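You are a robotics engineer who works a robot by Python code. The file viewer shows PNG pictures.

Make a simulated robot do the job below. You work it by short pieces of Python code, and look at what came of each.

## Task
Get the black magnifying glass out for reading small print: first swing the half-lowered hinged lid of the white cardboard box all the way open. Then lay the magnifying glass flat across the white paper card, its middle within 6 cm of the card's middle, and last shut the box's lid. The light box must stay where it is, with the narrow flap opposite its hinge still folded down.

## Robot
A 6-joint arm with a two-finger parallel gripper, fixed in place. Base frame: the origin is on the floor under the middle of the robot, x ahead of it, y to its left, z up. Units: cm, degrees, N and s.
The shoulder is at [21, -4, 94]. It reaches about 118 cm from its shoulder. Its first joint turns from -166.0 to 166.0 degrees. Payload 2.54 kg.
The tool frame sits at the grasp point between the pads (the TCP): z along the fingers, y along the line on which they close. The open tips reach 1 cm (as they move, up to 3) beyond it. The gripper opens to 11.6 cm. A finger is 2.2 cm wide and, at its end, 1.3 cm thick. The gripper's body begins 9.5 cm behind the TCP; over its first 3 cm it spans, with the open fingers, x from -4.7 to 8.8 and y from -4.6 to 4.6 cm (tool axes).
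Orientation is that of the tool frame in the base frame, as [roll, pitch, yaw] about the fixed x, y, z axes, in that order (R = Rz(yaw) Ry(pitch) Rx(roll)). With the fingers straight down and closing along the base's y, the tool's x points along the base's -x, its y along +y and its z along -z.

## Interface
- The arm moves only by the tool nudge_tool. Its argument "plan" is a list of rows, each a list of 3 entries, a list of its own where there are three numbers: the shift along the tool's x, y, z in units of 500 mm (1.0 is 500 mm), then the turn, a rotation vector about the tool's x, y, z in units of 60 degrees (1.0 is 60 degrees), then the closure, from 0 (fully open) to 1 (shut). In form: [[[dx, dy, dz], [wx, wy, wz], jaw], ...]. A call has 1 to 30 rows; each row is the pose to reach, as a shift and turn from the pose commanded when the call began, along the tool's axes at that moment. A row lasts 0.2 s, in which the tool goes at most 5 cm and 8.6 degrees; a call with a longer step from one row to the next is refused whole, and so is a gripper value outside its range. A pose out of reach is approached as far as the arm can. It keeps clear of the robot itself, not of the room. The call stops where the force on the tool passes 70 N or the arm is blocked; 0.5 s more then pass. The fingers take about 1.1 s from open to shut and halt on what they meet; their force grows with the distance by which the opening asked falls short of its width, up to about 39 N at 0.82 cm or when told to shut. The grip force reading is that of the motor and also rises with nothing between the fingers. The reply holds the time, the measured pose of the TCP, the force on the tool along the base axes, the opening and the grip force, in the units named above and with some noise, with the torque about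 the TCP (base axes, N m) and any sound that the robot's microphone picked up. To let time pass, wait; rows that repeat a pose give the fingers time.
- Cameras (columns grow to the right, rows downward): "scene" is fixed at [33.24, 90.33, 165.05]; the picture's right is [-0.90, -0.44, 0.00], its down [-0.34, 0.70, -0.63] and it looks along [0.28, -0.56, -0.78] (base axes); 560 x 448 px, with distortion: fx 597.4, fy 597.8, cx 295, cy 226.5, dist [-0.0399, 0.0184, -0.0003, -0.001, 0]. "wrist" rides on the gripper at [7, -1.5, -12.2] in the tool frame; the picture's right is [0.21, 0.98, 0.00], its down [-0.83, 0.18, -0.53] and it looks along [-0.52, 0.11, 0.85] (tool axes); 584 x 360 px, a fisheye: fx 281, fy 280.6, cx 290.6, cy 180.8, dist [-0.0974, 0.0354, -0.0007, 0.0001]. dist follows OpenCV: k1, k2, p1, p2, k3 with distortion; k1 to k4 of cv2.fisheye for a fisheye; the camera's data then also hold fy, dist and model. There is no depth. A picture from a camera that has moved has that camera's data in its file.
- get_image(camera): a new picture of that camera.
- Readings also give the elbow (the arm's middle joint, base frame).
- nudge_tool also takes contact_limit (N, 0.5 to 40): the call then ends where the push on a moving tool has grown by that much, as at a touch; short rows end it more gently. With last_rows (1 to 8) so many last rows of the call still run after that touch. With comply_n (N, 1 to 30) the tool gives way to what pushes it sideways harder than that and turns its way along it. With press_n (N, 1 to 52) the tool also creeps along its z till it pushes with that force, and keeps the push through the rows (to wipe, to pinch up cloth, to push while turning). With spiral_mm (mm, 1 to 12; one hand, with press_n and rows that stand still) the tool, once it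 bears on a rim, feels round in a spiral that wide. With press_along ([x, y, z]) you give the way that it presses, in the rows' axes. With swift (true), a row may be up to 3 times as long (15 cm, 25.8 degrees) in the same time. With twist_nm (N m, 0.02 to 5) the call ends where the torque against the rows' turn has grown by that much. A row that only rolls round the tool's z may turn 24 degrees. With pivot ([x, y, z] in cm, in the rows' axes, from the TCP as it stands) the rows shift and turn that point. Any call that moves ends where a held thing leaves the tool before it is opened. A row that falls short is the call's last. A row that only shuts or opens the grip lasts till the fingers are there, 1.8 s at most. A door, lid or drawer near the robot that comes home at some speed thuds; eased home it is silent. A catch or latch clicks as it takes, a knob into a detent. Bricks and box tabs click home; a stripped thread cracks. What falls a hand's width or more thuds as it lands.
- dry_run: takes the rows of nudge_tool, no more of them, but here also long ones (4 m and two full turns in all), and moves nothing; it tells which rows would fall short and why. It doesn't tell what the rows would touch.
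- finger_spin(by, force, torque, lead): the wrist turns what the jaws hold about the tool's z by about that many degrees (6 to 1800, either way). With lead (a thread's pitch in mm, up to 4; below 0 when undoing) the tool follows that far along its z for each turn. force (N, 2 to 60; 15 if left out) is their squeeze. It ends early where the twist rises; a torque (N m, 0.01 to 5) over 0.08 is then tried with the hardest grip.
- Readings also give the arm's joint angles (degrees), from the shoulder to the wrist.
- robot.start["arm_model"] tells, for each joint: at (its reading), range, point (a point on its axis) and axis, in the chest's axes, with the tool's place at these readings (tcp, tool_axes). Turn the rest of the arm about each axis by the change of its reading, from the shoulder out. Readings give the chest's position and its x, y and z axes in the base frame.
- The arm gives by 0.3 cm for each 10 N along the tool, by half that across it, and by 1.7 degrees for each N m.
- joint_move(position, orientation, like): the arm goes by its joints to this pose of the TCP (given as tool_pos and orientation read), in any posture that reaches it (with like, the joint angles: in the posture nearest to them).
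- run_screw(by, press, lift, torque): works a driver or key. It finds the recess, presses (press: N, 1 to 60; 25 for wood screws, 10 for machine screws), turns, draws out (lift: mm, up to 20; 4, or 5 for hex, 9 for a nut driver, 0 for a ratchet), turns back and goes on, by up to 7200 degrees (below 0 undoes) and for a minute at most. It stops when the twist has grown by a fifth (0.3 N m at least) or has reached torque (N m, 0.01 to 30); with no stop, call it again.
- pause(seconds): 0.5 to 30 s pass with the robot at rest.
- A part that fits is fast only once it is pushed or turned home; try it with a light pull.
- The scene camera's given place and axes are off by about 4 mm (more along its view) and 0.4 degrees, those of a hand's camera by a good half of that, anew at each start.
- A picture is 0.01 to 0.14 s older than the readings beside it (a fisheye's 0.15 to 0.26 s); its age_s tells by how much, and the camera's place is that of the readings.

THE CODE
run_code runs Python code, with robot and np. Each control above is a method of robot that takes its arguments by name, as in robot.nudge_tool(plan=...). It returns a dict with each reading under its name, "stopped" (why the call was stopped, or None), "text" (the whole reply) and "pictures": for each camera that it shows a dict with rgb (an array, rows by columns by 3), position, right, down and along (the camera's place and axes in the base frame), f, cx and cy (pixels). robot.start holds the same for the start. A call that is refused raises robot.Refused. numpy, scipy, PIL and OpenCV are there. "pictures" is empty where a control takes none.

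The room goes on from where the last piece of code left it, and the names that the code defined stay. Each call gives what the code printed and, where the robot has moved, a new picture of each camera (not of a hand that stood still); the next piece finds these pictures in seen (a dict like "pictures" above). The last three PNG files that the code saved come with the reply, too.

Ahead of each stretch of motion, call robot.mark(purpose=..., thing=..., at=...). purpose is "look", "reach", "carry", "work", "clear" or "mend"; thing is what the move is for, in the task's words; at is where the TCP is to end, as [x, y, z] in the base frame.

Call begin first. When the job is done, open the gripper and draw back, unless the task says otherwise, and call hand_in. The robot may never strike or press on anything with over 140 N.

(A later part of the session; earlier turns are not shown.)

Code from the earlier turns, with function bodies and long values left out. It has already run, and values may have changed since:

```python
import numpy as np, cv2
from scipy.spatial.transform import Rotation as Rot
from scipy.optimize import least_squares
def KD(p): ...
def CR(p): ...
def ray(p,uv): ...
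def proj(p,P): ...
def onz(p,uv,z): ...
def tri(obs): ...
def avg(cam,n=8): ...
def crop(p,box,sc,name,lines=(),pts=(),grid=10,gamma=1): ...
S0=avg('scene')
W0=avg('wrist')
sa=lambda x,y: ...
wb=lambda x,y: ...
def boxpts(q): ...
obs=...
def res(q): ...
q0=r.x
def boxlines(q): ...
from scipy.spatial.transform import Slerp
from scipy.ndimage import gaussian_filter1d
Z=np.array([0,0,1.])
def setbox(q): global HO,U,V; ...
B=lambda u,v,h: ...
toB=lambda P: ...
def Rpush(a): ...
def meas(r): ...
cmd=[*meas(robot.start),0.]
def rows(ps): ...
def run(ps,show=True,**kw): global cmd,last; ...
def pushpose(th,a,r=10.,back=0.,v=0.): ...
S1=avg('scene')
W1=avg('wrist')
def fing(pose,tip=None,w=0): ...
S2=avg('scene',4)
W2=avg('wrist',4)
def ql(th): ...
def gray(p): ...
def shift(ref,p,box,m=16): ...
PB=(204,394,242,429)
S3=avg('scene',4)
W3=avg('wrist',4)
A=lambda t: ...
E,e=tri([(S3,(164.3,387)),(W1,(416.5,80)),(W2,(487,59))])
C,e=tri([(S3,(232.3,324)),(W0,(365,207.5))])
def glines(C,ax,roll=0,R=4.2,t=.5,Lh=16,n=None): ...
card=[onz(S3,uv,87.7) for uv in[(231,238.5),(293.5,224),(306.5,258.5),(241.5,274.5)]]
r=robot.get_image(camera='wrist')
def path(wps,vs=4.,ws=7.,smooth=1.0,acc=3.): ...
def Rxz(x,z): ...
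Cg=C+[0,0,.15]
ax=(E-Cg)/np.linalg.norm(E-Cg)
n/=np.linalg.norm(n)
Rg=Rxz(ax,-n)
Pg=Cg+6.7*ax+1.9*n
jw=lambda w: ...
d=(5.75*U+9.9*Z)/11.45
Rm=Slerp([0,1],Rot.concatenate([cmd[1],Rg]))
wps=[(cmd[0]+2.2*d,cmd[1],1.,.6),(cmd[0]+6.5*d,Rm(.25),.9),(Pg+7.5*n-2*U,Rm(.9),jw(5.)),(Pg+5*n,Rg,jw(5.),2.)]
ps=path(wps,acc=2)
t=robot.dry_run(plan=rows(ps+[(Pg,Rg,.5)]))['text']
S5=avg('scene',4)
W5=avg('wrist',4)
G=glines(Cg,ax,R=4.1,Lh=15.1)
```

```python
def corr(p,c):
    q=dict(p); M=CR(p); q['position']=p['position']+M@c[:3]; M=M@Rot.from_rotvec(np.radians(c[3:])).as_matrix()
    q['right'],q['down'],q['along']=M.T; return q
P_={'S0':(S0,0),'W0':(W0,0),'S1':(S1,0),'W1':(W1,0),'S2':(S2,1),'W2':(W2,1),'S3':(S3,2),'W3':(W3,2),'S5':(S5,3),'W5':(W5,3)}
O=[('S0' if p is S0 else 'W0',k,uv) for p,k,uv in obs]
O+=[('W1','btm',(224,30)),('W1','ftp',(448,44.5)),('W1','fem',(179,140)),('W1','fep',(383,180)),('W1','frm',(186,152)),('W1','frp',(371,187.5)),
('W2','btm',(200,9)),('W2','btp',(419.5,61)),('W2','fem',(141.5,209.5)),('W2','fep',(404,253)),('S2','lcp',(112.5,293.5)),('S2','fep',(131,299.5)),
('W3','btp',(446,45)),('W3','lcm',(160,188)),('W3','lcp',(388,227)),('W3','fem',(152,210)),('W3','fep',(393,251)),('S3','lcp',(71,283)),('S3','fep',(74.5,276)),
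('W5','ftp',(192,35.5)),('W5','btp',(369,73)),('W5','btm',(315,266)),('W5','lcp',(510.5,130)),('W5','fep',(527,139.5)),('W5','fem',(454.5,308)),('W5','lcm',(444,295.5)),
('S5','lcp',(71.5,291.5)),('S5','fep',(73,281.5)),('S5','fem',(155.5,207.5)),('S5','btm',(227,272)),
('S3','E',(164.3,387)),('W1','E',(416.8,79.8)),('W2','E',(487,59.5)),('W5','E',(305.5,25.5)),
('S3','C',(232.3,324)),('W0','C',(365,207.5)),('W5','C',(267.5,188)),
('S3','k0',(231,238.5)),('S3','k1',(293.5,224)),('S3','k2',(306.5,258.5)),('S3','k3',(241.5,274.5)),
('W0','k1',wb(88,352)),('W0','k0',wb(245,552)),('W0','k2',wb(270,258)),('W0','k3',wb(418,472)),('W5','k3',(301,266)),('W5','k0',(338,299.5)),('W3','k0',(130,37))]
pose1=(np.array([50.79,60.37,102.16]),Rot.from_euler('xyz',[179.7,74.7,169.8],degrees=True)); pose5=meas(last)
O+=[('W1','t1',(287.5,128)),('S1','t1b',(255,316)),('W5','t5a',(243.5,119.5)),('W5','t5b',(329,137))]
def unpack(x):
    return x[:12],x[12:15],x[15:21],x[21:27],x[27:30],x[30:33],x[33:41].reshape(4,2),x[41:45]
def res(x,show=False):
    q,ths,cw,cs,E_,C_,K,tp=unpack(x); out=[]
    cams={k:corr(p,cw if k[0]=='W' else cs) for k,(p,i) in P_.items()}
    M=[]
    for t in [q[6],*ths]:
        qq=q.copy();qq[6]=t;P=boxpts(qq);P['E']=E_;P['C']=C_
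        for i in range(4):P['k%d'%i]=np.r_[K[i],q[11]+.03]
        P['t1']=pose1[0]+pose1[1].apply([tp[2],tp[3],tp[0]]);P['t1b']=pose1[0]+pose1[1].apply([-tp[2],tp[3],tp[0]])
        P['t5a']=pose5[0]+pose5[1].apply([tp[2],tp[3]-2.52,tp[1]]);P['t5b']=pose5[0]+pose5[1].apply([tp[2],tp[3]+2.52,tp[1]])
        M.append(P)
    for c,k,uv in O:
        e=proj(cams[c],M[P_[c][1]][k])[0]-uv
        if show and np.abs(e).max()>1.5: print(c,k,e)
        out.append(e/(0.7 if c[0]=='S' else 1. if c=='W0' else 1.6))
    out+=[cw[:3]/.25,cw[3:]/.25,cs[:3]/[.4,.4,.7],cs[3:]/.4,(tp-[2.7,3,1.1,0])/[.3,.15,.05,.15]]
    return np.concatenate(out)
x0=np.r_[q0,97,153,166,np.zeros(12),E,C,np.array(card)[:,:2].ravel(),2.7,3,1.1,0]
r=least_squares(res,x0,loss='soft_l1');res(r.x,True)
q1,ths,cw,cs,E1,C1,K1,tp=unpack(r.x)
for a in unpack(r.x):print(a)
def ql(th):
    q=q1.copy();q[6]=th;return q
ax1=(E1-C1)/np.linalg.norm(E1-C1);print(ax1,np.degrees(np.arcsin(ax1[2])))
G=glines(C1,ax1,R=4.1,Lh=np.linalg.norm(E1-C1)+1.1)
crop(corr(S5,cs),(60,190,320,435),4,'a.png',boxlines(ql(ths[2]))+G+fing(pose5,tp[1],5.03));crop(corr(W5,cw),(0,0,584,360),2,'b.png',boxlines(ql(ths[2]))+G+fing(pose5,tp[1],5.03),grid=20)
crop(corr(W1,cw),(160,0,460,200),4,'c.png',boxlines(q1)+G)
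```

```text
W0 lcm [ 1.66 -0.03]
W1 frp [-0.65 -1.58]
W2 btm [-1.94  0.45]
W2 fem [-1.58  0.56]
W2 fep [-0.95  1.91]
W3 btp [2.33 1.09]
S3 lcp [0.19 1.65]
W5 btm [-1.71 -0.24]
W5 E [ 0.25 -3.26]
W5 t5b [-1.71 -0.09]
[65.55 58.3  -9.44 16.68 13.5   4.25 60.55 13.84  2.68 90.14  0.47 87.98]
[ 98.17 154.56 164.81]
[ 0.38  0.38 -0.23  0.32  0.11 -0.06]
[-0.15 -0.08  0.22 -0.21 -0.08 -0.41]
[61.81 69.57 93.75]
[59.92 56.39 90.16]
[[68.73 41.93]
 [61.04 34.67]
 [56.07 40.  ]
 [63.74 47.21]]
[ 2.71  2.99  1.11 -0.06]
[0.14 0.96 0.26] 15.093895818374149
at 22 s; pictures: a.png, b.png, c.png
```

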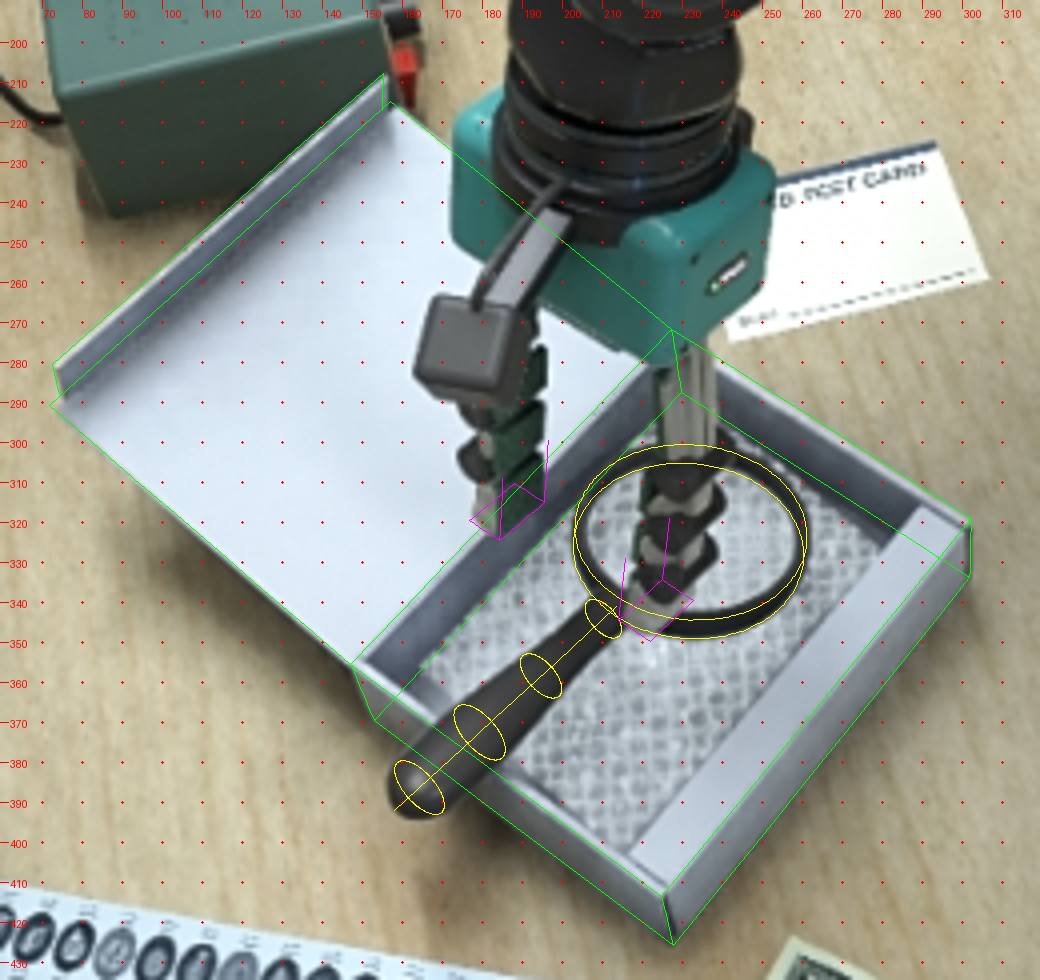

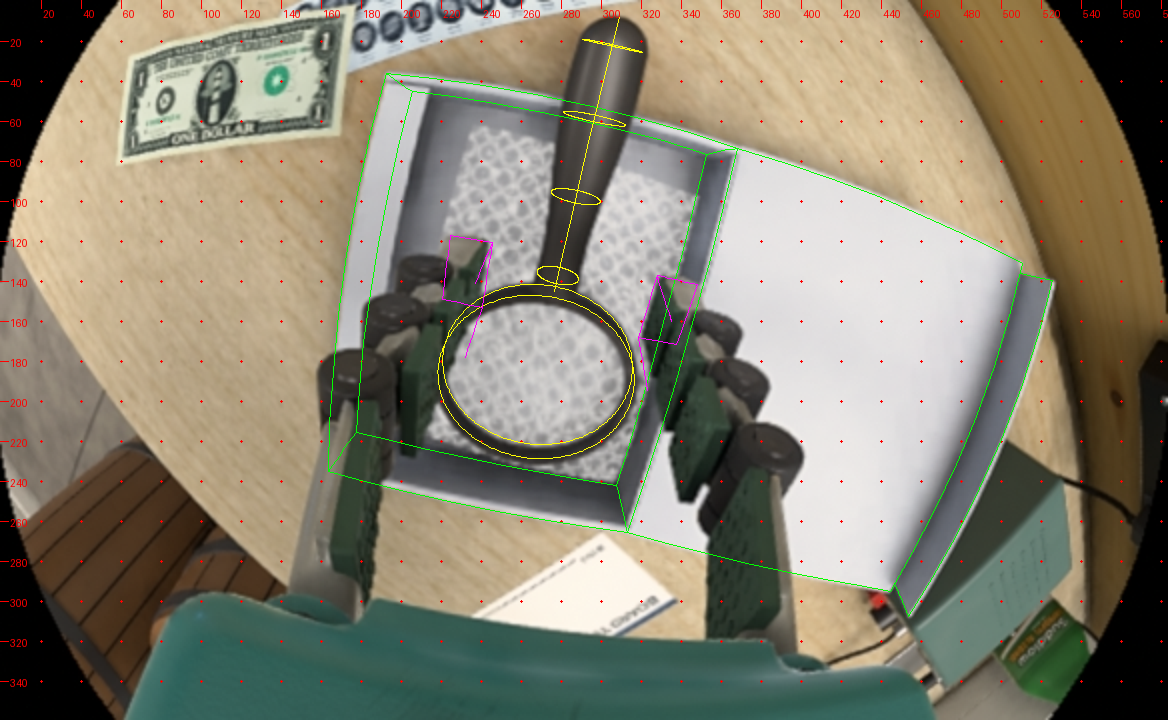

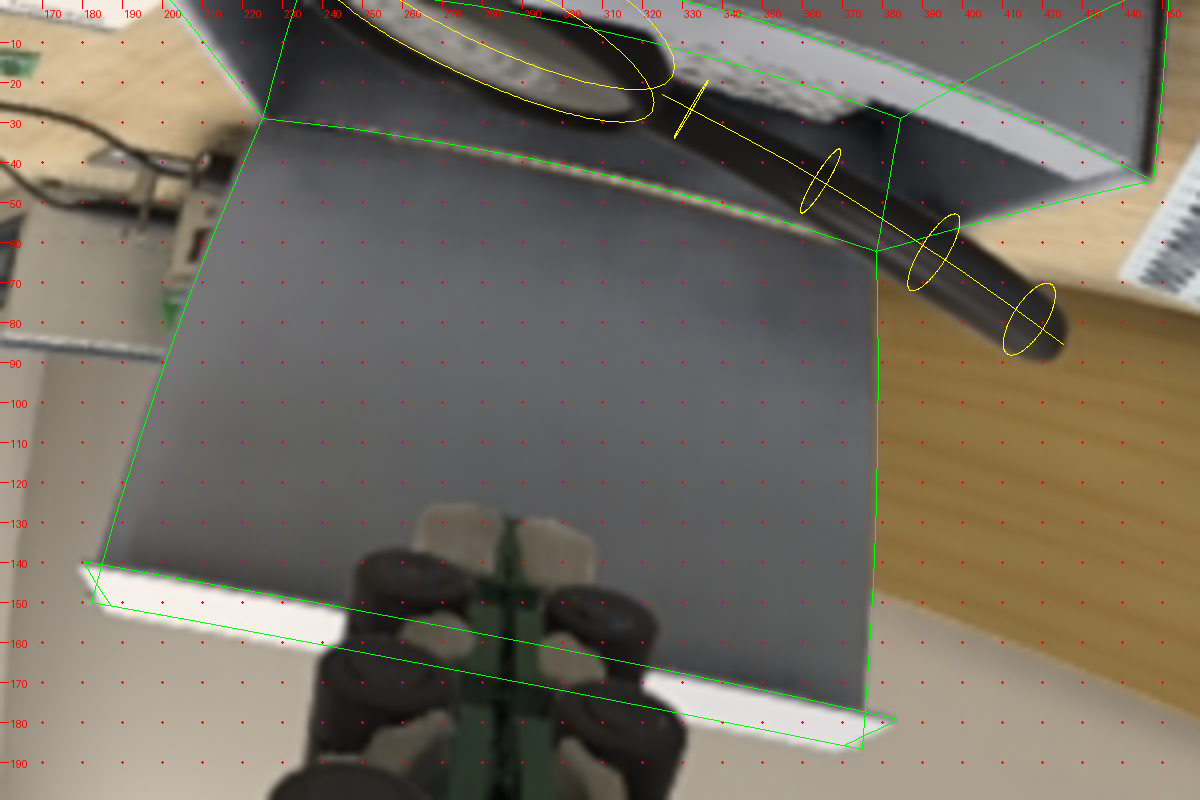

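```python
setbox(q1); TIP=2.7
def pics(n=4): return corr(avg('scene',n),cs),corr(avg('wrist',n),cw)
n=Z-ax1*ax1[2];n/=np.linalg.norm(n)
Rg=Rxz(ax1,-n); Pg=C1+6.0*ax1+2.0*n
robot.mark(purpose="reach",thing="black magnifying glass",at=Pg.tolist())
ps=path([(Pg,Rg,jw(4.2))],vs=1.6,acc=2)+[(Pg,Rg,1.)]
run(ps)
S6,W6=pics()
crop(S6,(120,250,320,435),5,'a.png',G);crop(W6,(150,0,450,280),3,'b.png',G+fing(meas(last),2.85,last['grip_width']),grid=20)
```

```text
time: 24.5
tool_pos: [60.68, 61.53, 93.68]
orientation: [-179.9, -15.0, 81.6]
ft_force: [0.6, 1.3, 0.2]
moment: [0.03, 0.0, -0.03]
grip_width: 1.74
grasp_force: 39.1
joint angles: [-56.7, 32.3, 0.0, 110.9, 6.6, 76.3, 154.2]
elbow: [33.68, 15.71, 131.42]
joints allow a turn about the tool's z of: [10.0, -320.0]
chest position: [20.94, 0.23, 93.96]
chest axes: [[1.0, 0.0, -0.0008], [0.0, 1.0, -0.0015], [0.0008, 0.0015, 1.0]]
stopped None err [ 0.01 -0.08  0.02] [-0.08  0.11 -0.2 ]
at 25 s; pictures: scene, wrist, a.png, b.png
```

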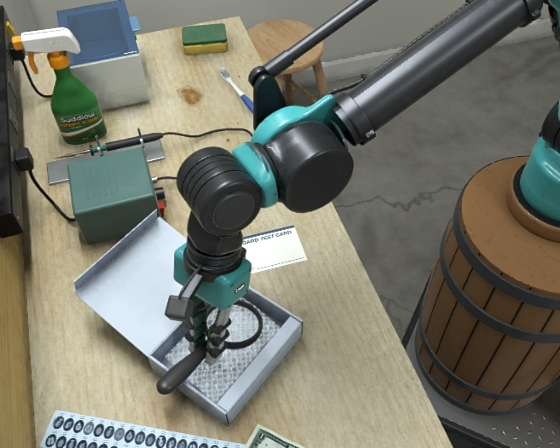

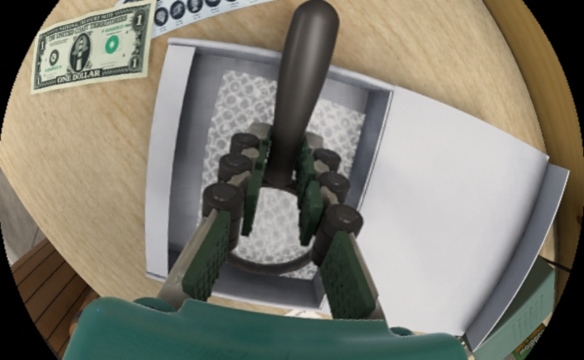

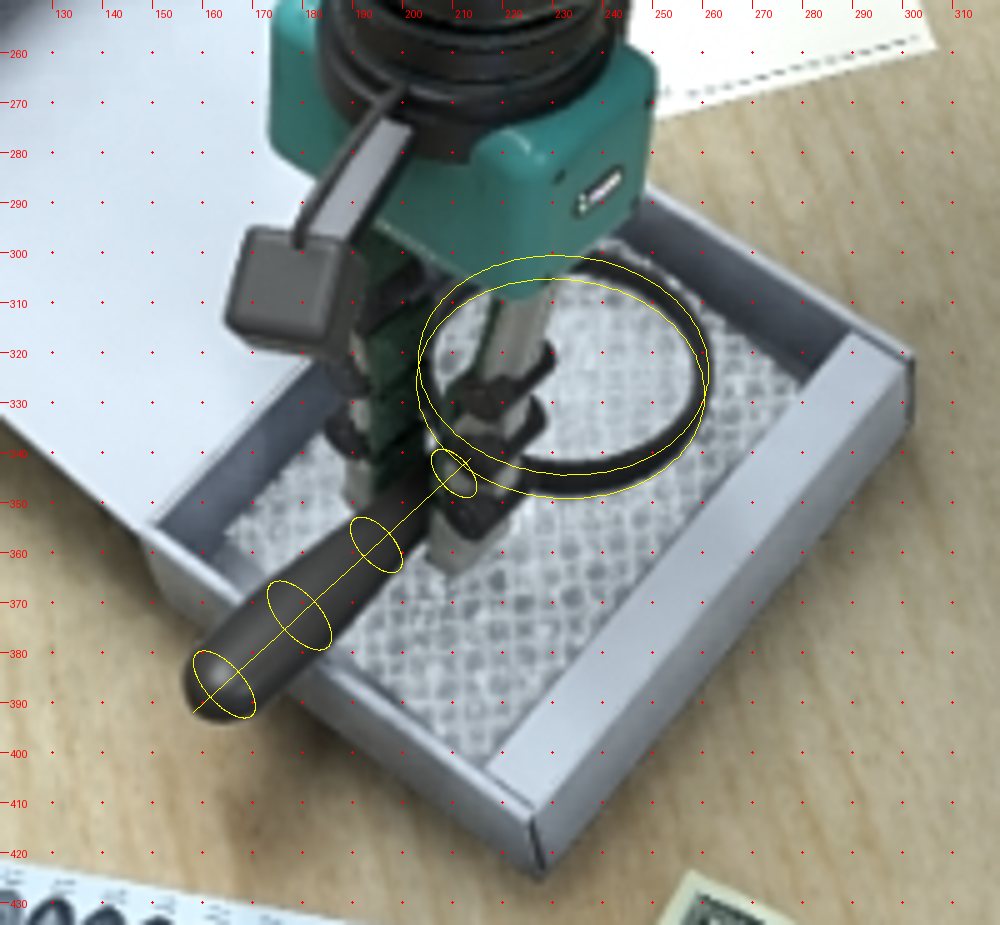

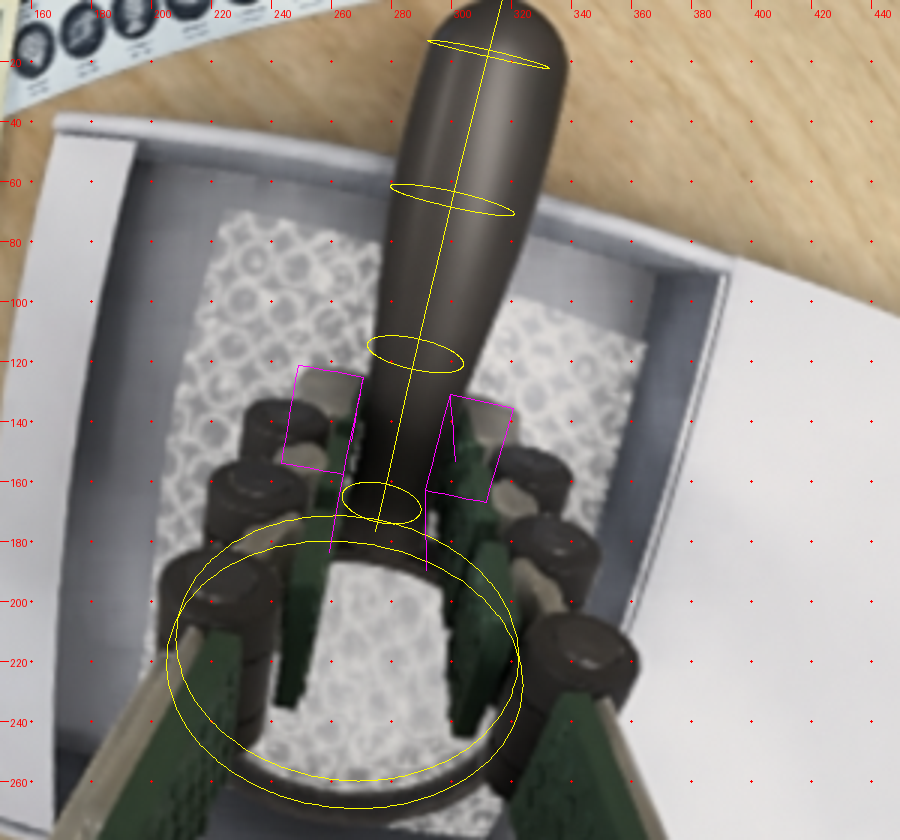

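```python
Kc=np.r_[K1.mean(0),88.02]; a=np.radians(147); dr=np.array([np.cos(a),np.sin(a),0])
xa=dr*np.cos(np.radians(2))+Z*np.sin(np.radians(2)); nn=Z-xa*xa[2]
Rp=Rxz(xa,-nn); Pp=Kc+2.8*dr+2.9*Z
Rl=Rxz([ax1[0],ax1[1],0],-Z); R1=Slerp([0,1],Rot.concatenate([Rg,Rl]))(.6)
Rm=Slerp([0,1],Rot.concatenate([R1,Rp]))
wps=[(Pg+6.5*Z,R1,1.,2.),(np.r_[Pp[:2],99.],Rm(.97),1.),(Pp+1.2*Z,Rp,1.,2.2)]
ps=path(wps,acc=2.5,smooth=1.1)
for p,R,j in ps: print(toB(p+R.apply([-10.1,0,2.5])),toB(p+R.apply([0,0,3])),toB(p+R.apply([9,0,3.1])))
t=robot.dry_run(plan=rows(ps))['text'];print(t);assert 'every row is in reach' in t
robot.mark(purpose="carry",thing="black magnifying glass",at=Pp.tolist())
run(ps)
S7,W7=pics()
p,R=meas(last);G7=glines(p+R.apply([-6,0,2]),R.apply([1,0,0]),R=4.1,Lh=14.9)
print(shift(S5,S7,PB))
crop(S7,(150,170,370,370),5,'a.png',G7);crop(W7,(150,0,450,280),3,'b.png',G7+fing(meas(last),2.85,last['grip_width']),grid=20)
```

```text
[ 5.16 -6.68 -3.14] [ 5.38  3.22 -1.08] [ 5.57 11.95  1.08]
[ 5.15 -6.83 -1.69] [5.37 3.12 0.08] [ 5.57 11.92  1.99]
[ 5.09 -7.11  0.53] [5.36 2.91 1.86] [ 5.6  11.78  3.38]
[ 4.81 -7.66  2.52] [5.31 2.4  3.44] [ 5.76 11.32  4.59]
[ 4.08 -8.74  3.74] [5.18 1.29 4.37] [ 6.17 10.19  5.28]
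[  2.89 -10.32   4.17] [ 4.98 -0.44  4.65] [6.83 8.33 5.42]
[  1.51 -12.05   4.23] [ 4.73 -2.47  4.61] [7.59 6.03 5.3 ]
[  0.12 -13.7    4.19] [ 4.47 -4.58  4.49] [8.34 3.52 5.11]
[ -1.22 -15.23   4.14] [ 4.2  -6.7   4.36] [9.03 0.88 4.91]
[ -2.49 -16.63   4.09] [ 3.93 -8.82  4.23] [ 9.64 -1.88  4.71]
[ -3.65 -17.91   4.03] [  3.66 -10.93   4.1 ] [10.17 -4.73  4.5 ]
[ -4.69 -19.06   3.91] [  3.39 -12.98   3.9 ] [10.59 -7.58  4.24]
[ -5.51 -19.96   3.5 ] [  3.16 -14.75   3.43] [ 10.87 -10.12   3.71]
[ -6.   -20.48   2.46] [  3.01 -15.89   2.35] [ 11.03 -11.81   2.59]
[ -6.22 -20.62   0.74] [  2.95 -16.35   0.6 ] [ 11.1  -12.55   0.83]
[ -6.3  -20.58  -1.23] [  2.93 -16.46  -1.38] [ 11.15 -12.78  -1.16]
[ -6.33 -20.53  -2.53] [  2.93 -16.47  -2.67] [ 11.17 -12.85  -2.46]
[ -6.34 -20.51  -2.96] [  2.93 -16.47  -3.11] [ 11.18 -12.88  -2.89]
every row is in reach
time: 28.6
tool_pos: [60.08, 42.35, 92.26]
orientation: [179.9, -2.1, 146.7]
ft_force: [0.5, 0.1, -1.1]
moment: [-0.01, 0.02, 0.0]
grip_width: 1.74
grasp_force: 38.9
joint angles: [-49.0, 20.9, 0.0, 118.4, 2.0, 90.2, 82.3]
elbow: [31.51, 8.11, 135.71]
joints allow a turn about the tool's z of: [90.0, -250.0]
chest position: [21.07, 0.11, 93.97]
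chest axes: [[1.0, 0.0, -0.0008], [0.0, 1.0, -0.001], [0.0008, 0.001, 1.0]]
stopped None err [ 0.04 -0.13  0.14] [ 0.14  0.03 -0.3 ]
(array([0., 0.]), 0.9866466522216797)
at 29 s; pictures: scene, wrist, a.png, b.png
```

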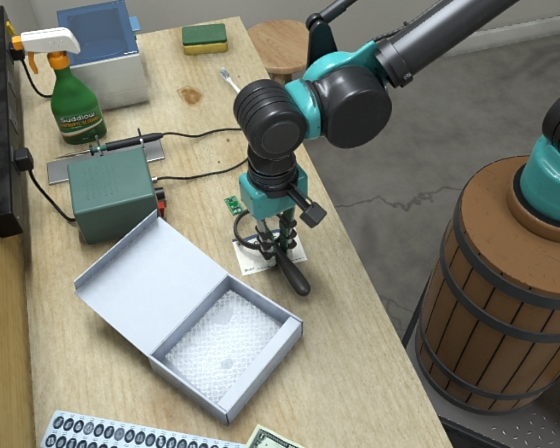

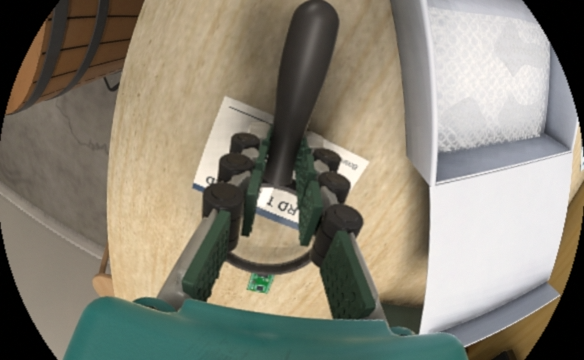

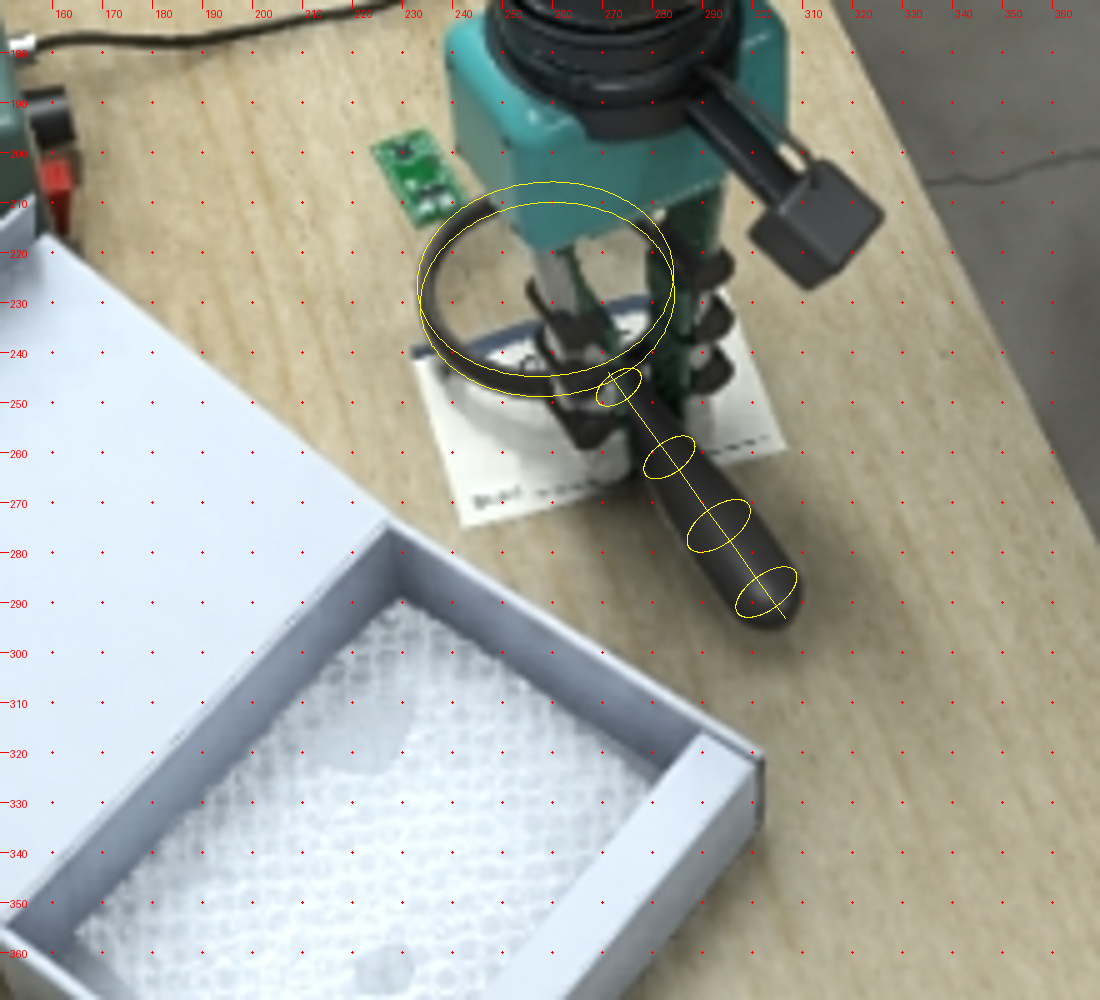

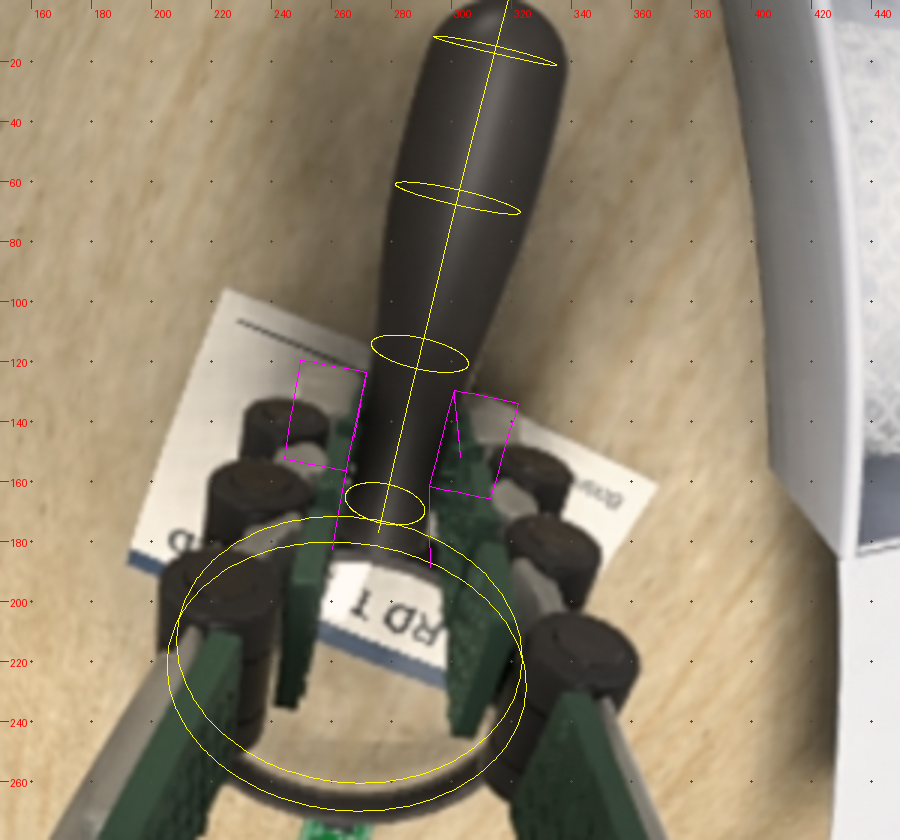

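```python
p0=cmd[0].copy(); Pp=Pp+.4*dr
ps=[(p0+min(1,k/3)*.4*dr-dz*Z,Rp,1.) for k,dz in enumerate([.3,.6,.85,1.05,1.2,1.35,1.5,1.6],1)]
robot.mark(purpose="carry",thing="black magnifying glass",at=Pp.tolist())
run(ps,contact_limit=2.5)
S8,W8=pics()
crop(S8,(200,170,370,320),6,'a.png');crop(W8,(150,0,450,300),3,'b.png',grid=20)
```

```text
time: 30.3
tool_pos: [59.68, 42.67, 91.13]
orientation: [179.9, -2.1, 146.7]
ft_force: [1.3, -0.4, -1.2]
moment: [0.02, 0.06, 0.03]
grip_width: 1.74
grasp_force: 39.7
joint angles: [-49.5, 21.6, 0.0, 120.0, 2.0, 90.2, 82.8]
elbow: [31.72, 8.57, 135.38]
joints allow a turn about the tool's z of: [90.0, -250.0]
chest position: [21.07, 0.12, 93.97]
chest axes: [[1.0, 0.0, -0.0008], [0.0, 1.0, -0.001], [0.0008, 0.001, 1.0]]
stopped in row 6: the force on the tool changed by as much as was asked; the commanded pose now lies on the row's line, as far along as the tool got
stopped stopped in row 6: the force on the tool changed by as much as was asked; the commanded pose now lies on the row's line, as far along as the tool got err [-0.03 -0.03  0.61] [ 0.14  0.03 -0.3 ]
at 30 s; pictures: scene, wrist, a.png, b.png
```

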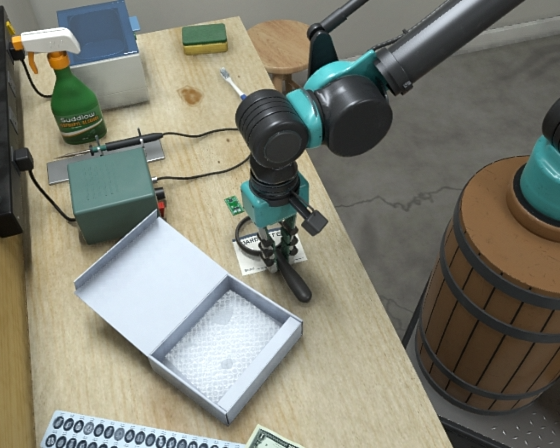

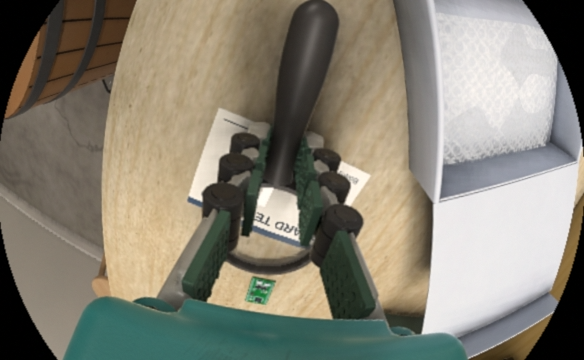

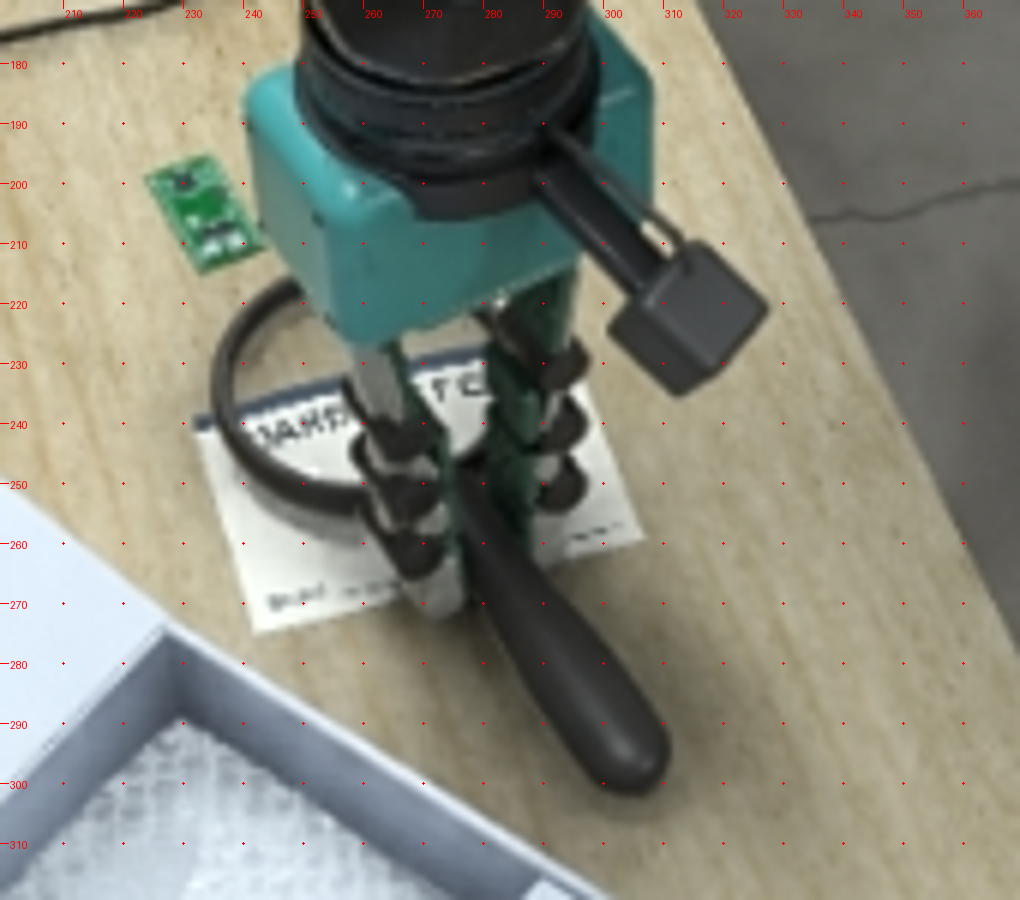

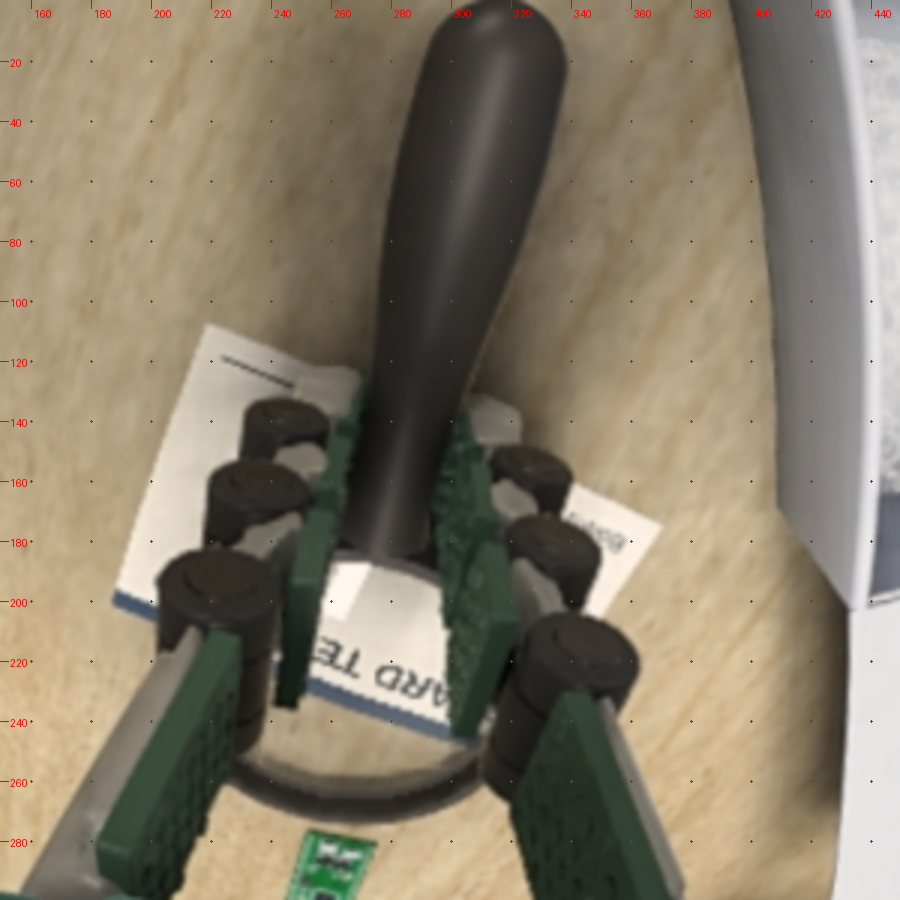

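```python
am=robot.start['arm_model'];CH=np.array(robot.start['chest position'])
JP=[np.array(am['point'][i]) for i in(0,1,3,4,5,6)];JA=[np.array(am['axis'][i]) for i in(0,5,5,4,5,6)];J0=np.array([am['at'][i] for i in(0,1,3,4,5,6)])
def fk(j):
    d=np.array(j,float)-J0; d[2]-=d[1]; p=np.array(am['tcp']);R=Rot.from_matrix(np.array(am['tool_axes']).T)
    for i in range(5,-1,-1):
        Q=Rot.from_rotvec(JA[i]*np.radians(d[i]));p=JP[i]+Q.apply(p-JP[i]);R=Q*R
    return p+CH,R
def jn(): return np.array([last['joint angles'][i] for i in(0,1,3,4,5,6)])
def ik(p,R,j):
    def f(j):
        a,b=fk(j);return np.r_[a-p,(b*R.inv()).as_rotvec()*30]
    return least_squares(f,j).x
print(fk(jn())[0],last['tool_pos'])
def pinch(th,phi=25,up=0.,v=0.,j=1.):
    t=np.radians(th);e=np.cos(t)*U+np.sin(t)*Z;f=np.sin(t)*U-np.cos(t)*Z;ph=np.radians(phi)
    z=-f*np.cos(ph)+V*np.sin(ph);R=Rxz(V,z)
    return (HO+(q1[7]-.07)*e+1.15*f+v*V-(2.75+up)*z,R,j)
def press(th,phi=15,r=12.3,off=0.,v=0.,lean=0):
    t=np.radians(th);e=np.cos(t)*U+np.sin(t)*Z;f=np.sin(t)*U-np.cos(t)*Z;ph=np.radians(phi);l=np.radians(lean)
    R=Rxz(V,(-Z*np.cos(l)-U*np.sin(l))*np.cos(ph)+V*np.sin(ph))
    return (HO+r*e-(off+.1)*f+v*V-R.apply([-1.05,-1.2,2.65]),R,1.)
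for phi in(15,25,35):
    j=jn();print(phi)
    for P in [pinch(165,phi,3)]+[pinch(t,phi) for t in(165,140,120,100,80)]+[press(80,phi),press(0,10)]:
        j=ik(P[0],P[1],j);print(P[0],j.round(),(P[0]+P[1].apply([0,0,-24.5])).round())
```

```text
[46.41 27.09 91.45] [59.68, 42.67, 91.13]
15
[ 76.71  54.94 102.27] [-48.  32.  95.  -5.  49. 148.] [ 70.  50. 125.]
[77.58 55.58 99.47] [-48.  34.  97.  -5.  47. 148.] [ 70.  50. 122.]
[ 73.42  56.27 103.99] [-57.  26. 101. -46.  40. 181.] [ 57.  53. 122.]
[ 68.97  57.01 106.06] [-65.  24. 107. -78.  49. 208.] [ 48.  54. 118.]
[ 64.09  57.82 106.45] [-72.  26. 116. -98.  66. 223.] [ 40.  55. 111.]
[ 59.38  58.61 105.13] [ -77.   32.  126. -111.   86.  231.] [ 35.  56. 101.]
[ 64.78  58.76 107.19] [-53.  29.  89.   8.  62. 149.] [ 64.  53. 131.]
[54.7  60.69 95.12] [-61.  29. 103.   4.  52. 159.] [ 54.  56. 119.]
25
[ 76.65  53.99 101.94] [-45.  27.  99.   5.  37. 138.] [ 69.  45. 123.]
[77.55 55.13 99.31] [-45.  30. 101.   5.  35. 138.] [ 70.  46. 121.]
[ 73.45  55.81 103.87] [-55.  22. 104. -49.  27. 183.] [ 58.  48. 121.]
[ 69.04  56.54 105.97] [-63.  19. 110. -90.  38. 217.] [ 48.  49. 117.]
[ 64.18  57.35 106.42] [ -70.   21.  118. -109.   58.  230.] [ 41.  51. 110.]
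[ 59.46  58.14 105.15] [ -75.   27.  128. -121.   80.  234.] [ 36.  52. 101.]
[ 64.7   58.27 107.21] [-51.  24.  93.  16.  50. 143.] [ 63.  48. 129.]
[54.7  60.69 95.12] [-61.  29. 103.   4.  52. 159.] [ 54.  56. 119.]
35
[ 76.63  53.12 101.45] [-42.  24. 103.  24.  27. 119.] [ 69.  40. 121.]
[77.54 54.71 99.08] [-43.  27. 105.  25.  25. 118.] [ 70.  42. 118.]
[ 73.54  55.37 103.69] [-52.  19. 107. -57.  13. 189.] [ 59.  44. 119.]
[ 69.18  56.1  105.85] [ -60.   16.  112. -109.   29.  233.] [ 50.  45. 116.]
[ 64.34  56.9  106.38] [ -67.   17.  120. -124.   51.  239.] [ 43.  46. 110.]
[ 59.63  57.69 105.2 ] [ -72.   23.  129. -132.   74.  239.] [ 38.  47. 102.]
[ 64.62  57.79 107.13] [ -49.   20.   97. -152.  -40.  312.] [ 62.  44. 127.]
[54.7  60.69 95.12] [ -61.   29.  103. -176.  -52.  339.] [ 54.  56. 119.]
at 30 s; pictures: none, as the robot has not moved
```

```python
def mk(absol):
    def fk(j):
        d=np.array(j,float)-J0
        if absol: d[2]-=d[1]
        ch=[(JP[0],JA[0],d[0]),(JP[1],JA[1],d[1]),(JP[2],JA[2],d[2]),(JP[3],JA[1],-d[1]-d[2]),(JP[3],JA[3],d[3]),(JP[4],JA[4],d[4]),(JP[5],JA[5],d[5])]
        p=np.array(am['tcp']);R=Rot.from_matrix(np.array(am['tool_axes']).T)
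        for P,a,x in ch[::-1]:
            Q=Rot.from_rotvec(a*np.radians(x));p=P+Q.apply(p-P);R=Q*R
        return p+CH,R
    return fk
e=[np.linalg.norm(mk(k)(jn())[0]-last['tool_pos']) for k in(0,1)];print(e);fk=mk(int(np.argmin(e)))
for phi in(0,15,25,35,45,55):
    j=jn();print(phi)
    for P in [pinch(165,phi,3)]+[pinch(t,phi) for t in(165,140,120,100,80)]+[press(80,15),press(0,10)]:
        j=ik(P[0],P[1],j);print(P[0],j.round(),(P[0]+P[1].apply([0,0,-24.5])).round())
```

```text
[np.float64(21.134228325803115), np.float64(0.1555333545492615)]
0
[ 76.91  56.41 102.46] [-51.  42.  92. -13.  83. 151.] [ 71.  57. 126.]
[77.67 56.29 99.56] [-51.  43.  95. -13.  83. 151.] [ 71.  57. 123.]
[ 73.48  56.98 104.07] [-60.  34. 102. -38.  77. 164.] [ 58.  60. 123.]
[ 69.01  57.73 106.1 ] [-67.  32. 110. -59.  79. 173.] [ 48.  61. 118.]
[ 64.12  58.54 106.46] [-74.  35. 120. -80.  83. 179.] [ 40.  62. 111.]
[ 59.4   59.32 105.11] [ -78.   42.  132. -100.   87.  180.] [ 36.  63. 101.]
[ 64.78  58.76 107.19] [-53.  29.  93.   7.  77. 152.] [ 64.  53. 131.]
[54.7  60.69 95.12] [-61.  29. 110.   3.  81. 161.] [ 54.  56. 119.]
15
[ 76.71  54.94 102.27] [-48.  32. 100.  -4.  69. 146.] [ 70.  50. 125.]
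[77.58 55.58 99.47] [-48.  34. 103.  -4.  69. 146.] [ 70.  50. 122.]
[ 73.42  56.27 103.99] [-57.  26. 108. -32.  61. 160.] [ 57.  53. 122.]
[ 68.97  57.01 106.06] [-65.  24. 115. -57.  62. 171.] [ 48.  54. 118.]
[ 64.09  57.82 106.45] [-72.  27. 126. -79.  67. 178.] [ 40.  55. 111.]
[ 59.38  58.61 105.13] [ -77.   35.  138. -100.   71.  181.] [ 35.  56. 101.]
[ 64.78  58.76 107.19] [-53.  29.  93.   7.  77. 152.] [ 64.  53. 131.]
[54.7  60.69 95.12] [-61.  29. 110.   3.  81. 161.] [ 54.  56. 119.]
25
[ 76.65  53.99 101.94] [-45.  27. 105.   3.  61. 140.] [ 69.  45. 123.]
[77.55 55.13 99.31] [-45.  30. 107.   3.  61. 141.] [ 70.  46. 121.]
[ 73.45  55.81 103.87] [-55.  22. 111. -26.  51. 154.] [ 58.  48. 121.]
[ 69.04  56.54 105.97] [-63.  20. 118. -54.  50. 169.] [ 48.  49. 117.]
[ 64.18  57.35 106.42] [-70.  23. 129. -79.  55. 178.] [ 41.  51. 110.]
[ 59.46  58.14 105.15] [ -75.   31.  141. -101.   59.  181.] [ 36.  52. 101.]
[ 64.78  58.76 107.19] [-53.  29.  93.   7.  77. 152.] [ 64.  53. 131.]
[54.7  60.69 95.12] [-61.  29. 110.   3.  81. 161.] [ 54.  56. 119.]
35
[ 76.63  53.12 101.45] [-42.  24. 110.  13.  54. 133.] [ 69.  40. 121.]
[77.54 54.71 99.08] [-43.  28. 112.  13.  54. 133.] [ 70.  42. 118.]
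[ 73.54  55.37 103.69] [-52.  20. 115. -16.  41. 146.] [ 59.  44. 119.]
[ 69.18  56.1  105.85] [-60.  17. 122. -48.  38. 163.] [ 50.  45. 116.]
[ 64.34  56.9  106.38] [-67.  20. 131. -78.  42. 176.] [ 43.  46. 110.]
[ 59.63  57.69 105.2 ] [ -72.   27.  144. -101.   46.  182.] [ 38.  47. 102.]
[ 64.78  58.76 107.19] [-53.  29.  93.   7.  77. 152.] [ 64.  53. 131.]
[54.7  60.69 95.12] [-61.  29. 110.   3.  81. 161.] [ 54.  56. 119.]
45
[ 76.67  52.33 100.83] [-40.  23. 116.  26.  49. 123.] [ 69.  36. 118.]
[77.56 54.33 98.78] [-40.  26. 118.  25.  49. 124.] [ 70.  38. 116.]
[ 73.67  54.98 103.45] [-48.  19. 120.  -1.  33. 131.] [ 60.  40. 117.]
[ 69.38  55.69 105.7 ] [-56.  16. 125. -36.  26. 151.] [ 52.  41. 114.]
[ 64.58  56.49 106.32] [-63.  18. 134. -74.  27. 173.] [ 45.  42. 109.]
[ 59.87  57.28 105.25] [ -68.   24.  145. -103.   32.  184.] [ 40.  43. 102.]
[ 64.78  58.76 107.19] [-53.  29.  93.   7.  77. 152.] [ 64.  53. 131.]
[54.7  60.69 95.12] [-61.  29. 110.   3.  81. 161.] [ 54.  56. 119.]
55
[ 76.76  51.66 100.09] [-37.  23. 123.  40.  46. 112.] [ 70.  32. 114.]
[77.6  54.01 98.43] [-38.  27. 123.  39.  45. 113.] [ 71.  35. 112.]
[ 73.85  54.64 103.17] [-45.  19. 124.  22.  28. 109.] [ 62.  36. 114.]
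[ 69.64  55.34 105.52] [-51.  16. 128.  -6.  17. 122.] [ 54.  38. 113.]
[ 64.89  56.13 106.26] [-58.  16. 135. -64.  13. 162.] [ 48.  39. 109.]
[ 60.17  56.91 105.31] [ -63.   22.  146. -109.   18.  190.] [ 43.  39. 103.]
[ 64.78  58.76 107.19] [-53.  29.  93.   7.  77. 152.] [ 64.  53. 131.]
[54.7  60.69 95.12] [-61.  29. 110.   3.  81. 161.] [ 54.  56. 119.]
at 30 s; pictures: none, as the robot has not moved
```

```python
def pinch(th,up=0.,v=0.,j=1.,dr=0.):
    t=np.radians(th);e=np.cos(t)*U+np.sin(t)*Z;f=np.sin(t)*U-np.cos(t)*Z
    return (HO+(q1[7]-.05+dr)*e+(1.0+2.7+up)*f+v*V,Rxz(-V,-f),j)
p0=cmd[0].copy();R0=cmd[1];j=jw(3.4)
H=pinch(165,3.2,j=j)
Rm=Slerp([0,1],Rot.concatenate([R0,H[1]]))
t=robot.dry_run(plan=rows([(p0+5*Z,R0,j),(H[0],Rm(.5),j),H]+[pinch(t) for t in(165,140,120,100,82)]))['text'];print(t);assert 'every row is in reach' in t
robot.mark(purpose="clear",thing="black magnifying glass",at=(p0+.3*Z).tolist())
run([(p0,R0,jw(2.2)),(p0+.1*Z,R0,jw(3.)),(p0+.3*Z,R0,j)])
assert last['grip_width']>2.8
ps=path([(p0+4.5*Z,R0,j,2.2),(np.r_[(p0+.4*(H[0]-p0))[:2],102.5],Rm(.4),j),(H[0]+1.2*Z+1.*U-.7*V,Rm(.93),j),H],acc=2,ws=7.8)
print(len(ps))
for p,R,_ in ps: print(toB(p+R.apply([0,0,3])))
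robot.mark(purpose="reach",thing="hinged lid of the white cardboard box",at=pinch(165)[0].tolist())
run(ps)
S9,W9=pics()
print(shift(S5,S9,PB))
L=boxlines(ql(165))+fing(meas(last),2.95,last['grip_width'])
crop(S9,(50,170,330,435),4,'a.png',L);crop(W9,(0,0,584,360),2,'b.png',L,grid=20)
```

```text
every row is in reach
time: 31.8
tool_pos: [59.79, 42.61, 91.32]
orientation: [-179.8, -2.0, 147.1]
ft_force: [-0.1, 0.4, 0.2]
moment: [0.01, -0.02, -0.02]
grip_width: 3.43
grasp_force: 0.0
joint angles: [-49.5, 21.5, 0.0, 119.5, 2.0, 90.4, 82.3]
elbow: [31.61, 8.72, 135.46]
joints allow a turn about the tool's z of: [90.0, -250.0]
chest position: [21.07, 0.11, 93.97]
chest axes: [[1.0, 0.0, -0.0007], [0.0, 1.0, -0.001], [0.0007, 0.001, 1.0]]
stopped None err [ 0.11 -0.06 -0.11] [-0.31  0.08  0.41]
19
[  3.31 -16.32  -3.28]
[  3.23 -16.24  -1.78]
[  2.89 -15.9    0.04]
[  2.18 -15.18   1.5 ]
[  1.23 -14.22   2.72]
[  0.2  -13.18   3.87]
[ -0.84 -12.13   5.01]
[ -1.88 -11.06   6.07]
[-2.93 -9.98  6.9 ]
[-3.99 -8.86  7.36]
[-5.04 -7.72  7.59]
[-6.1  -6.57  7.75]
[-7.15 -5.4   7.91]
[-8.21 -4.23  8.06]
[-9.25 -3.06  8.21]
[-10.29  -1.91   8.25]
[-11.32  -0.88   7.97]
[-12.06  -0.21   7.52]
[-12.31  -0.     7.34]
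time: 36.0
tool_pos: [76.99, 56.45, 102.31]
orientation: [-164.7, -0.3, -99.4]
ft_force: [-0.1, -0.4, -0.5]
moment: [0.0, 0.0, -0.02]
grip_width: 3.43
grasp_force: 0.0
joint angles: [-51.1, 41.3, 0.0, 91.9, -13.4, 82.6, -28.8]
elbow: [39.48, 18.93, 127.17]
joints allow a turn about the tool's z of: [200.0, -140.0]
chest position: [21.08, 0.16, 93.97]
chest axes: [[1.0, 0.0, -0.0009], [0.0, 1.0, -0.0015], [0.0009, 0.0015, 1.0]]
stopped None err [ 0.06  0.04 -0.15] [-0.35 -0.25  0.04]
(array([0., 0.]), 0.9912788271903992)
at 36 s; pictures: scene, wrist, a.png, b.png
```

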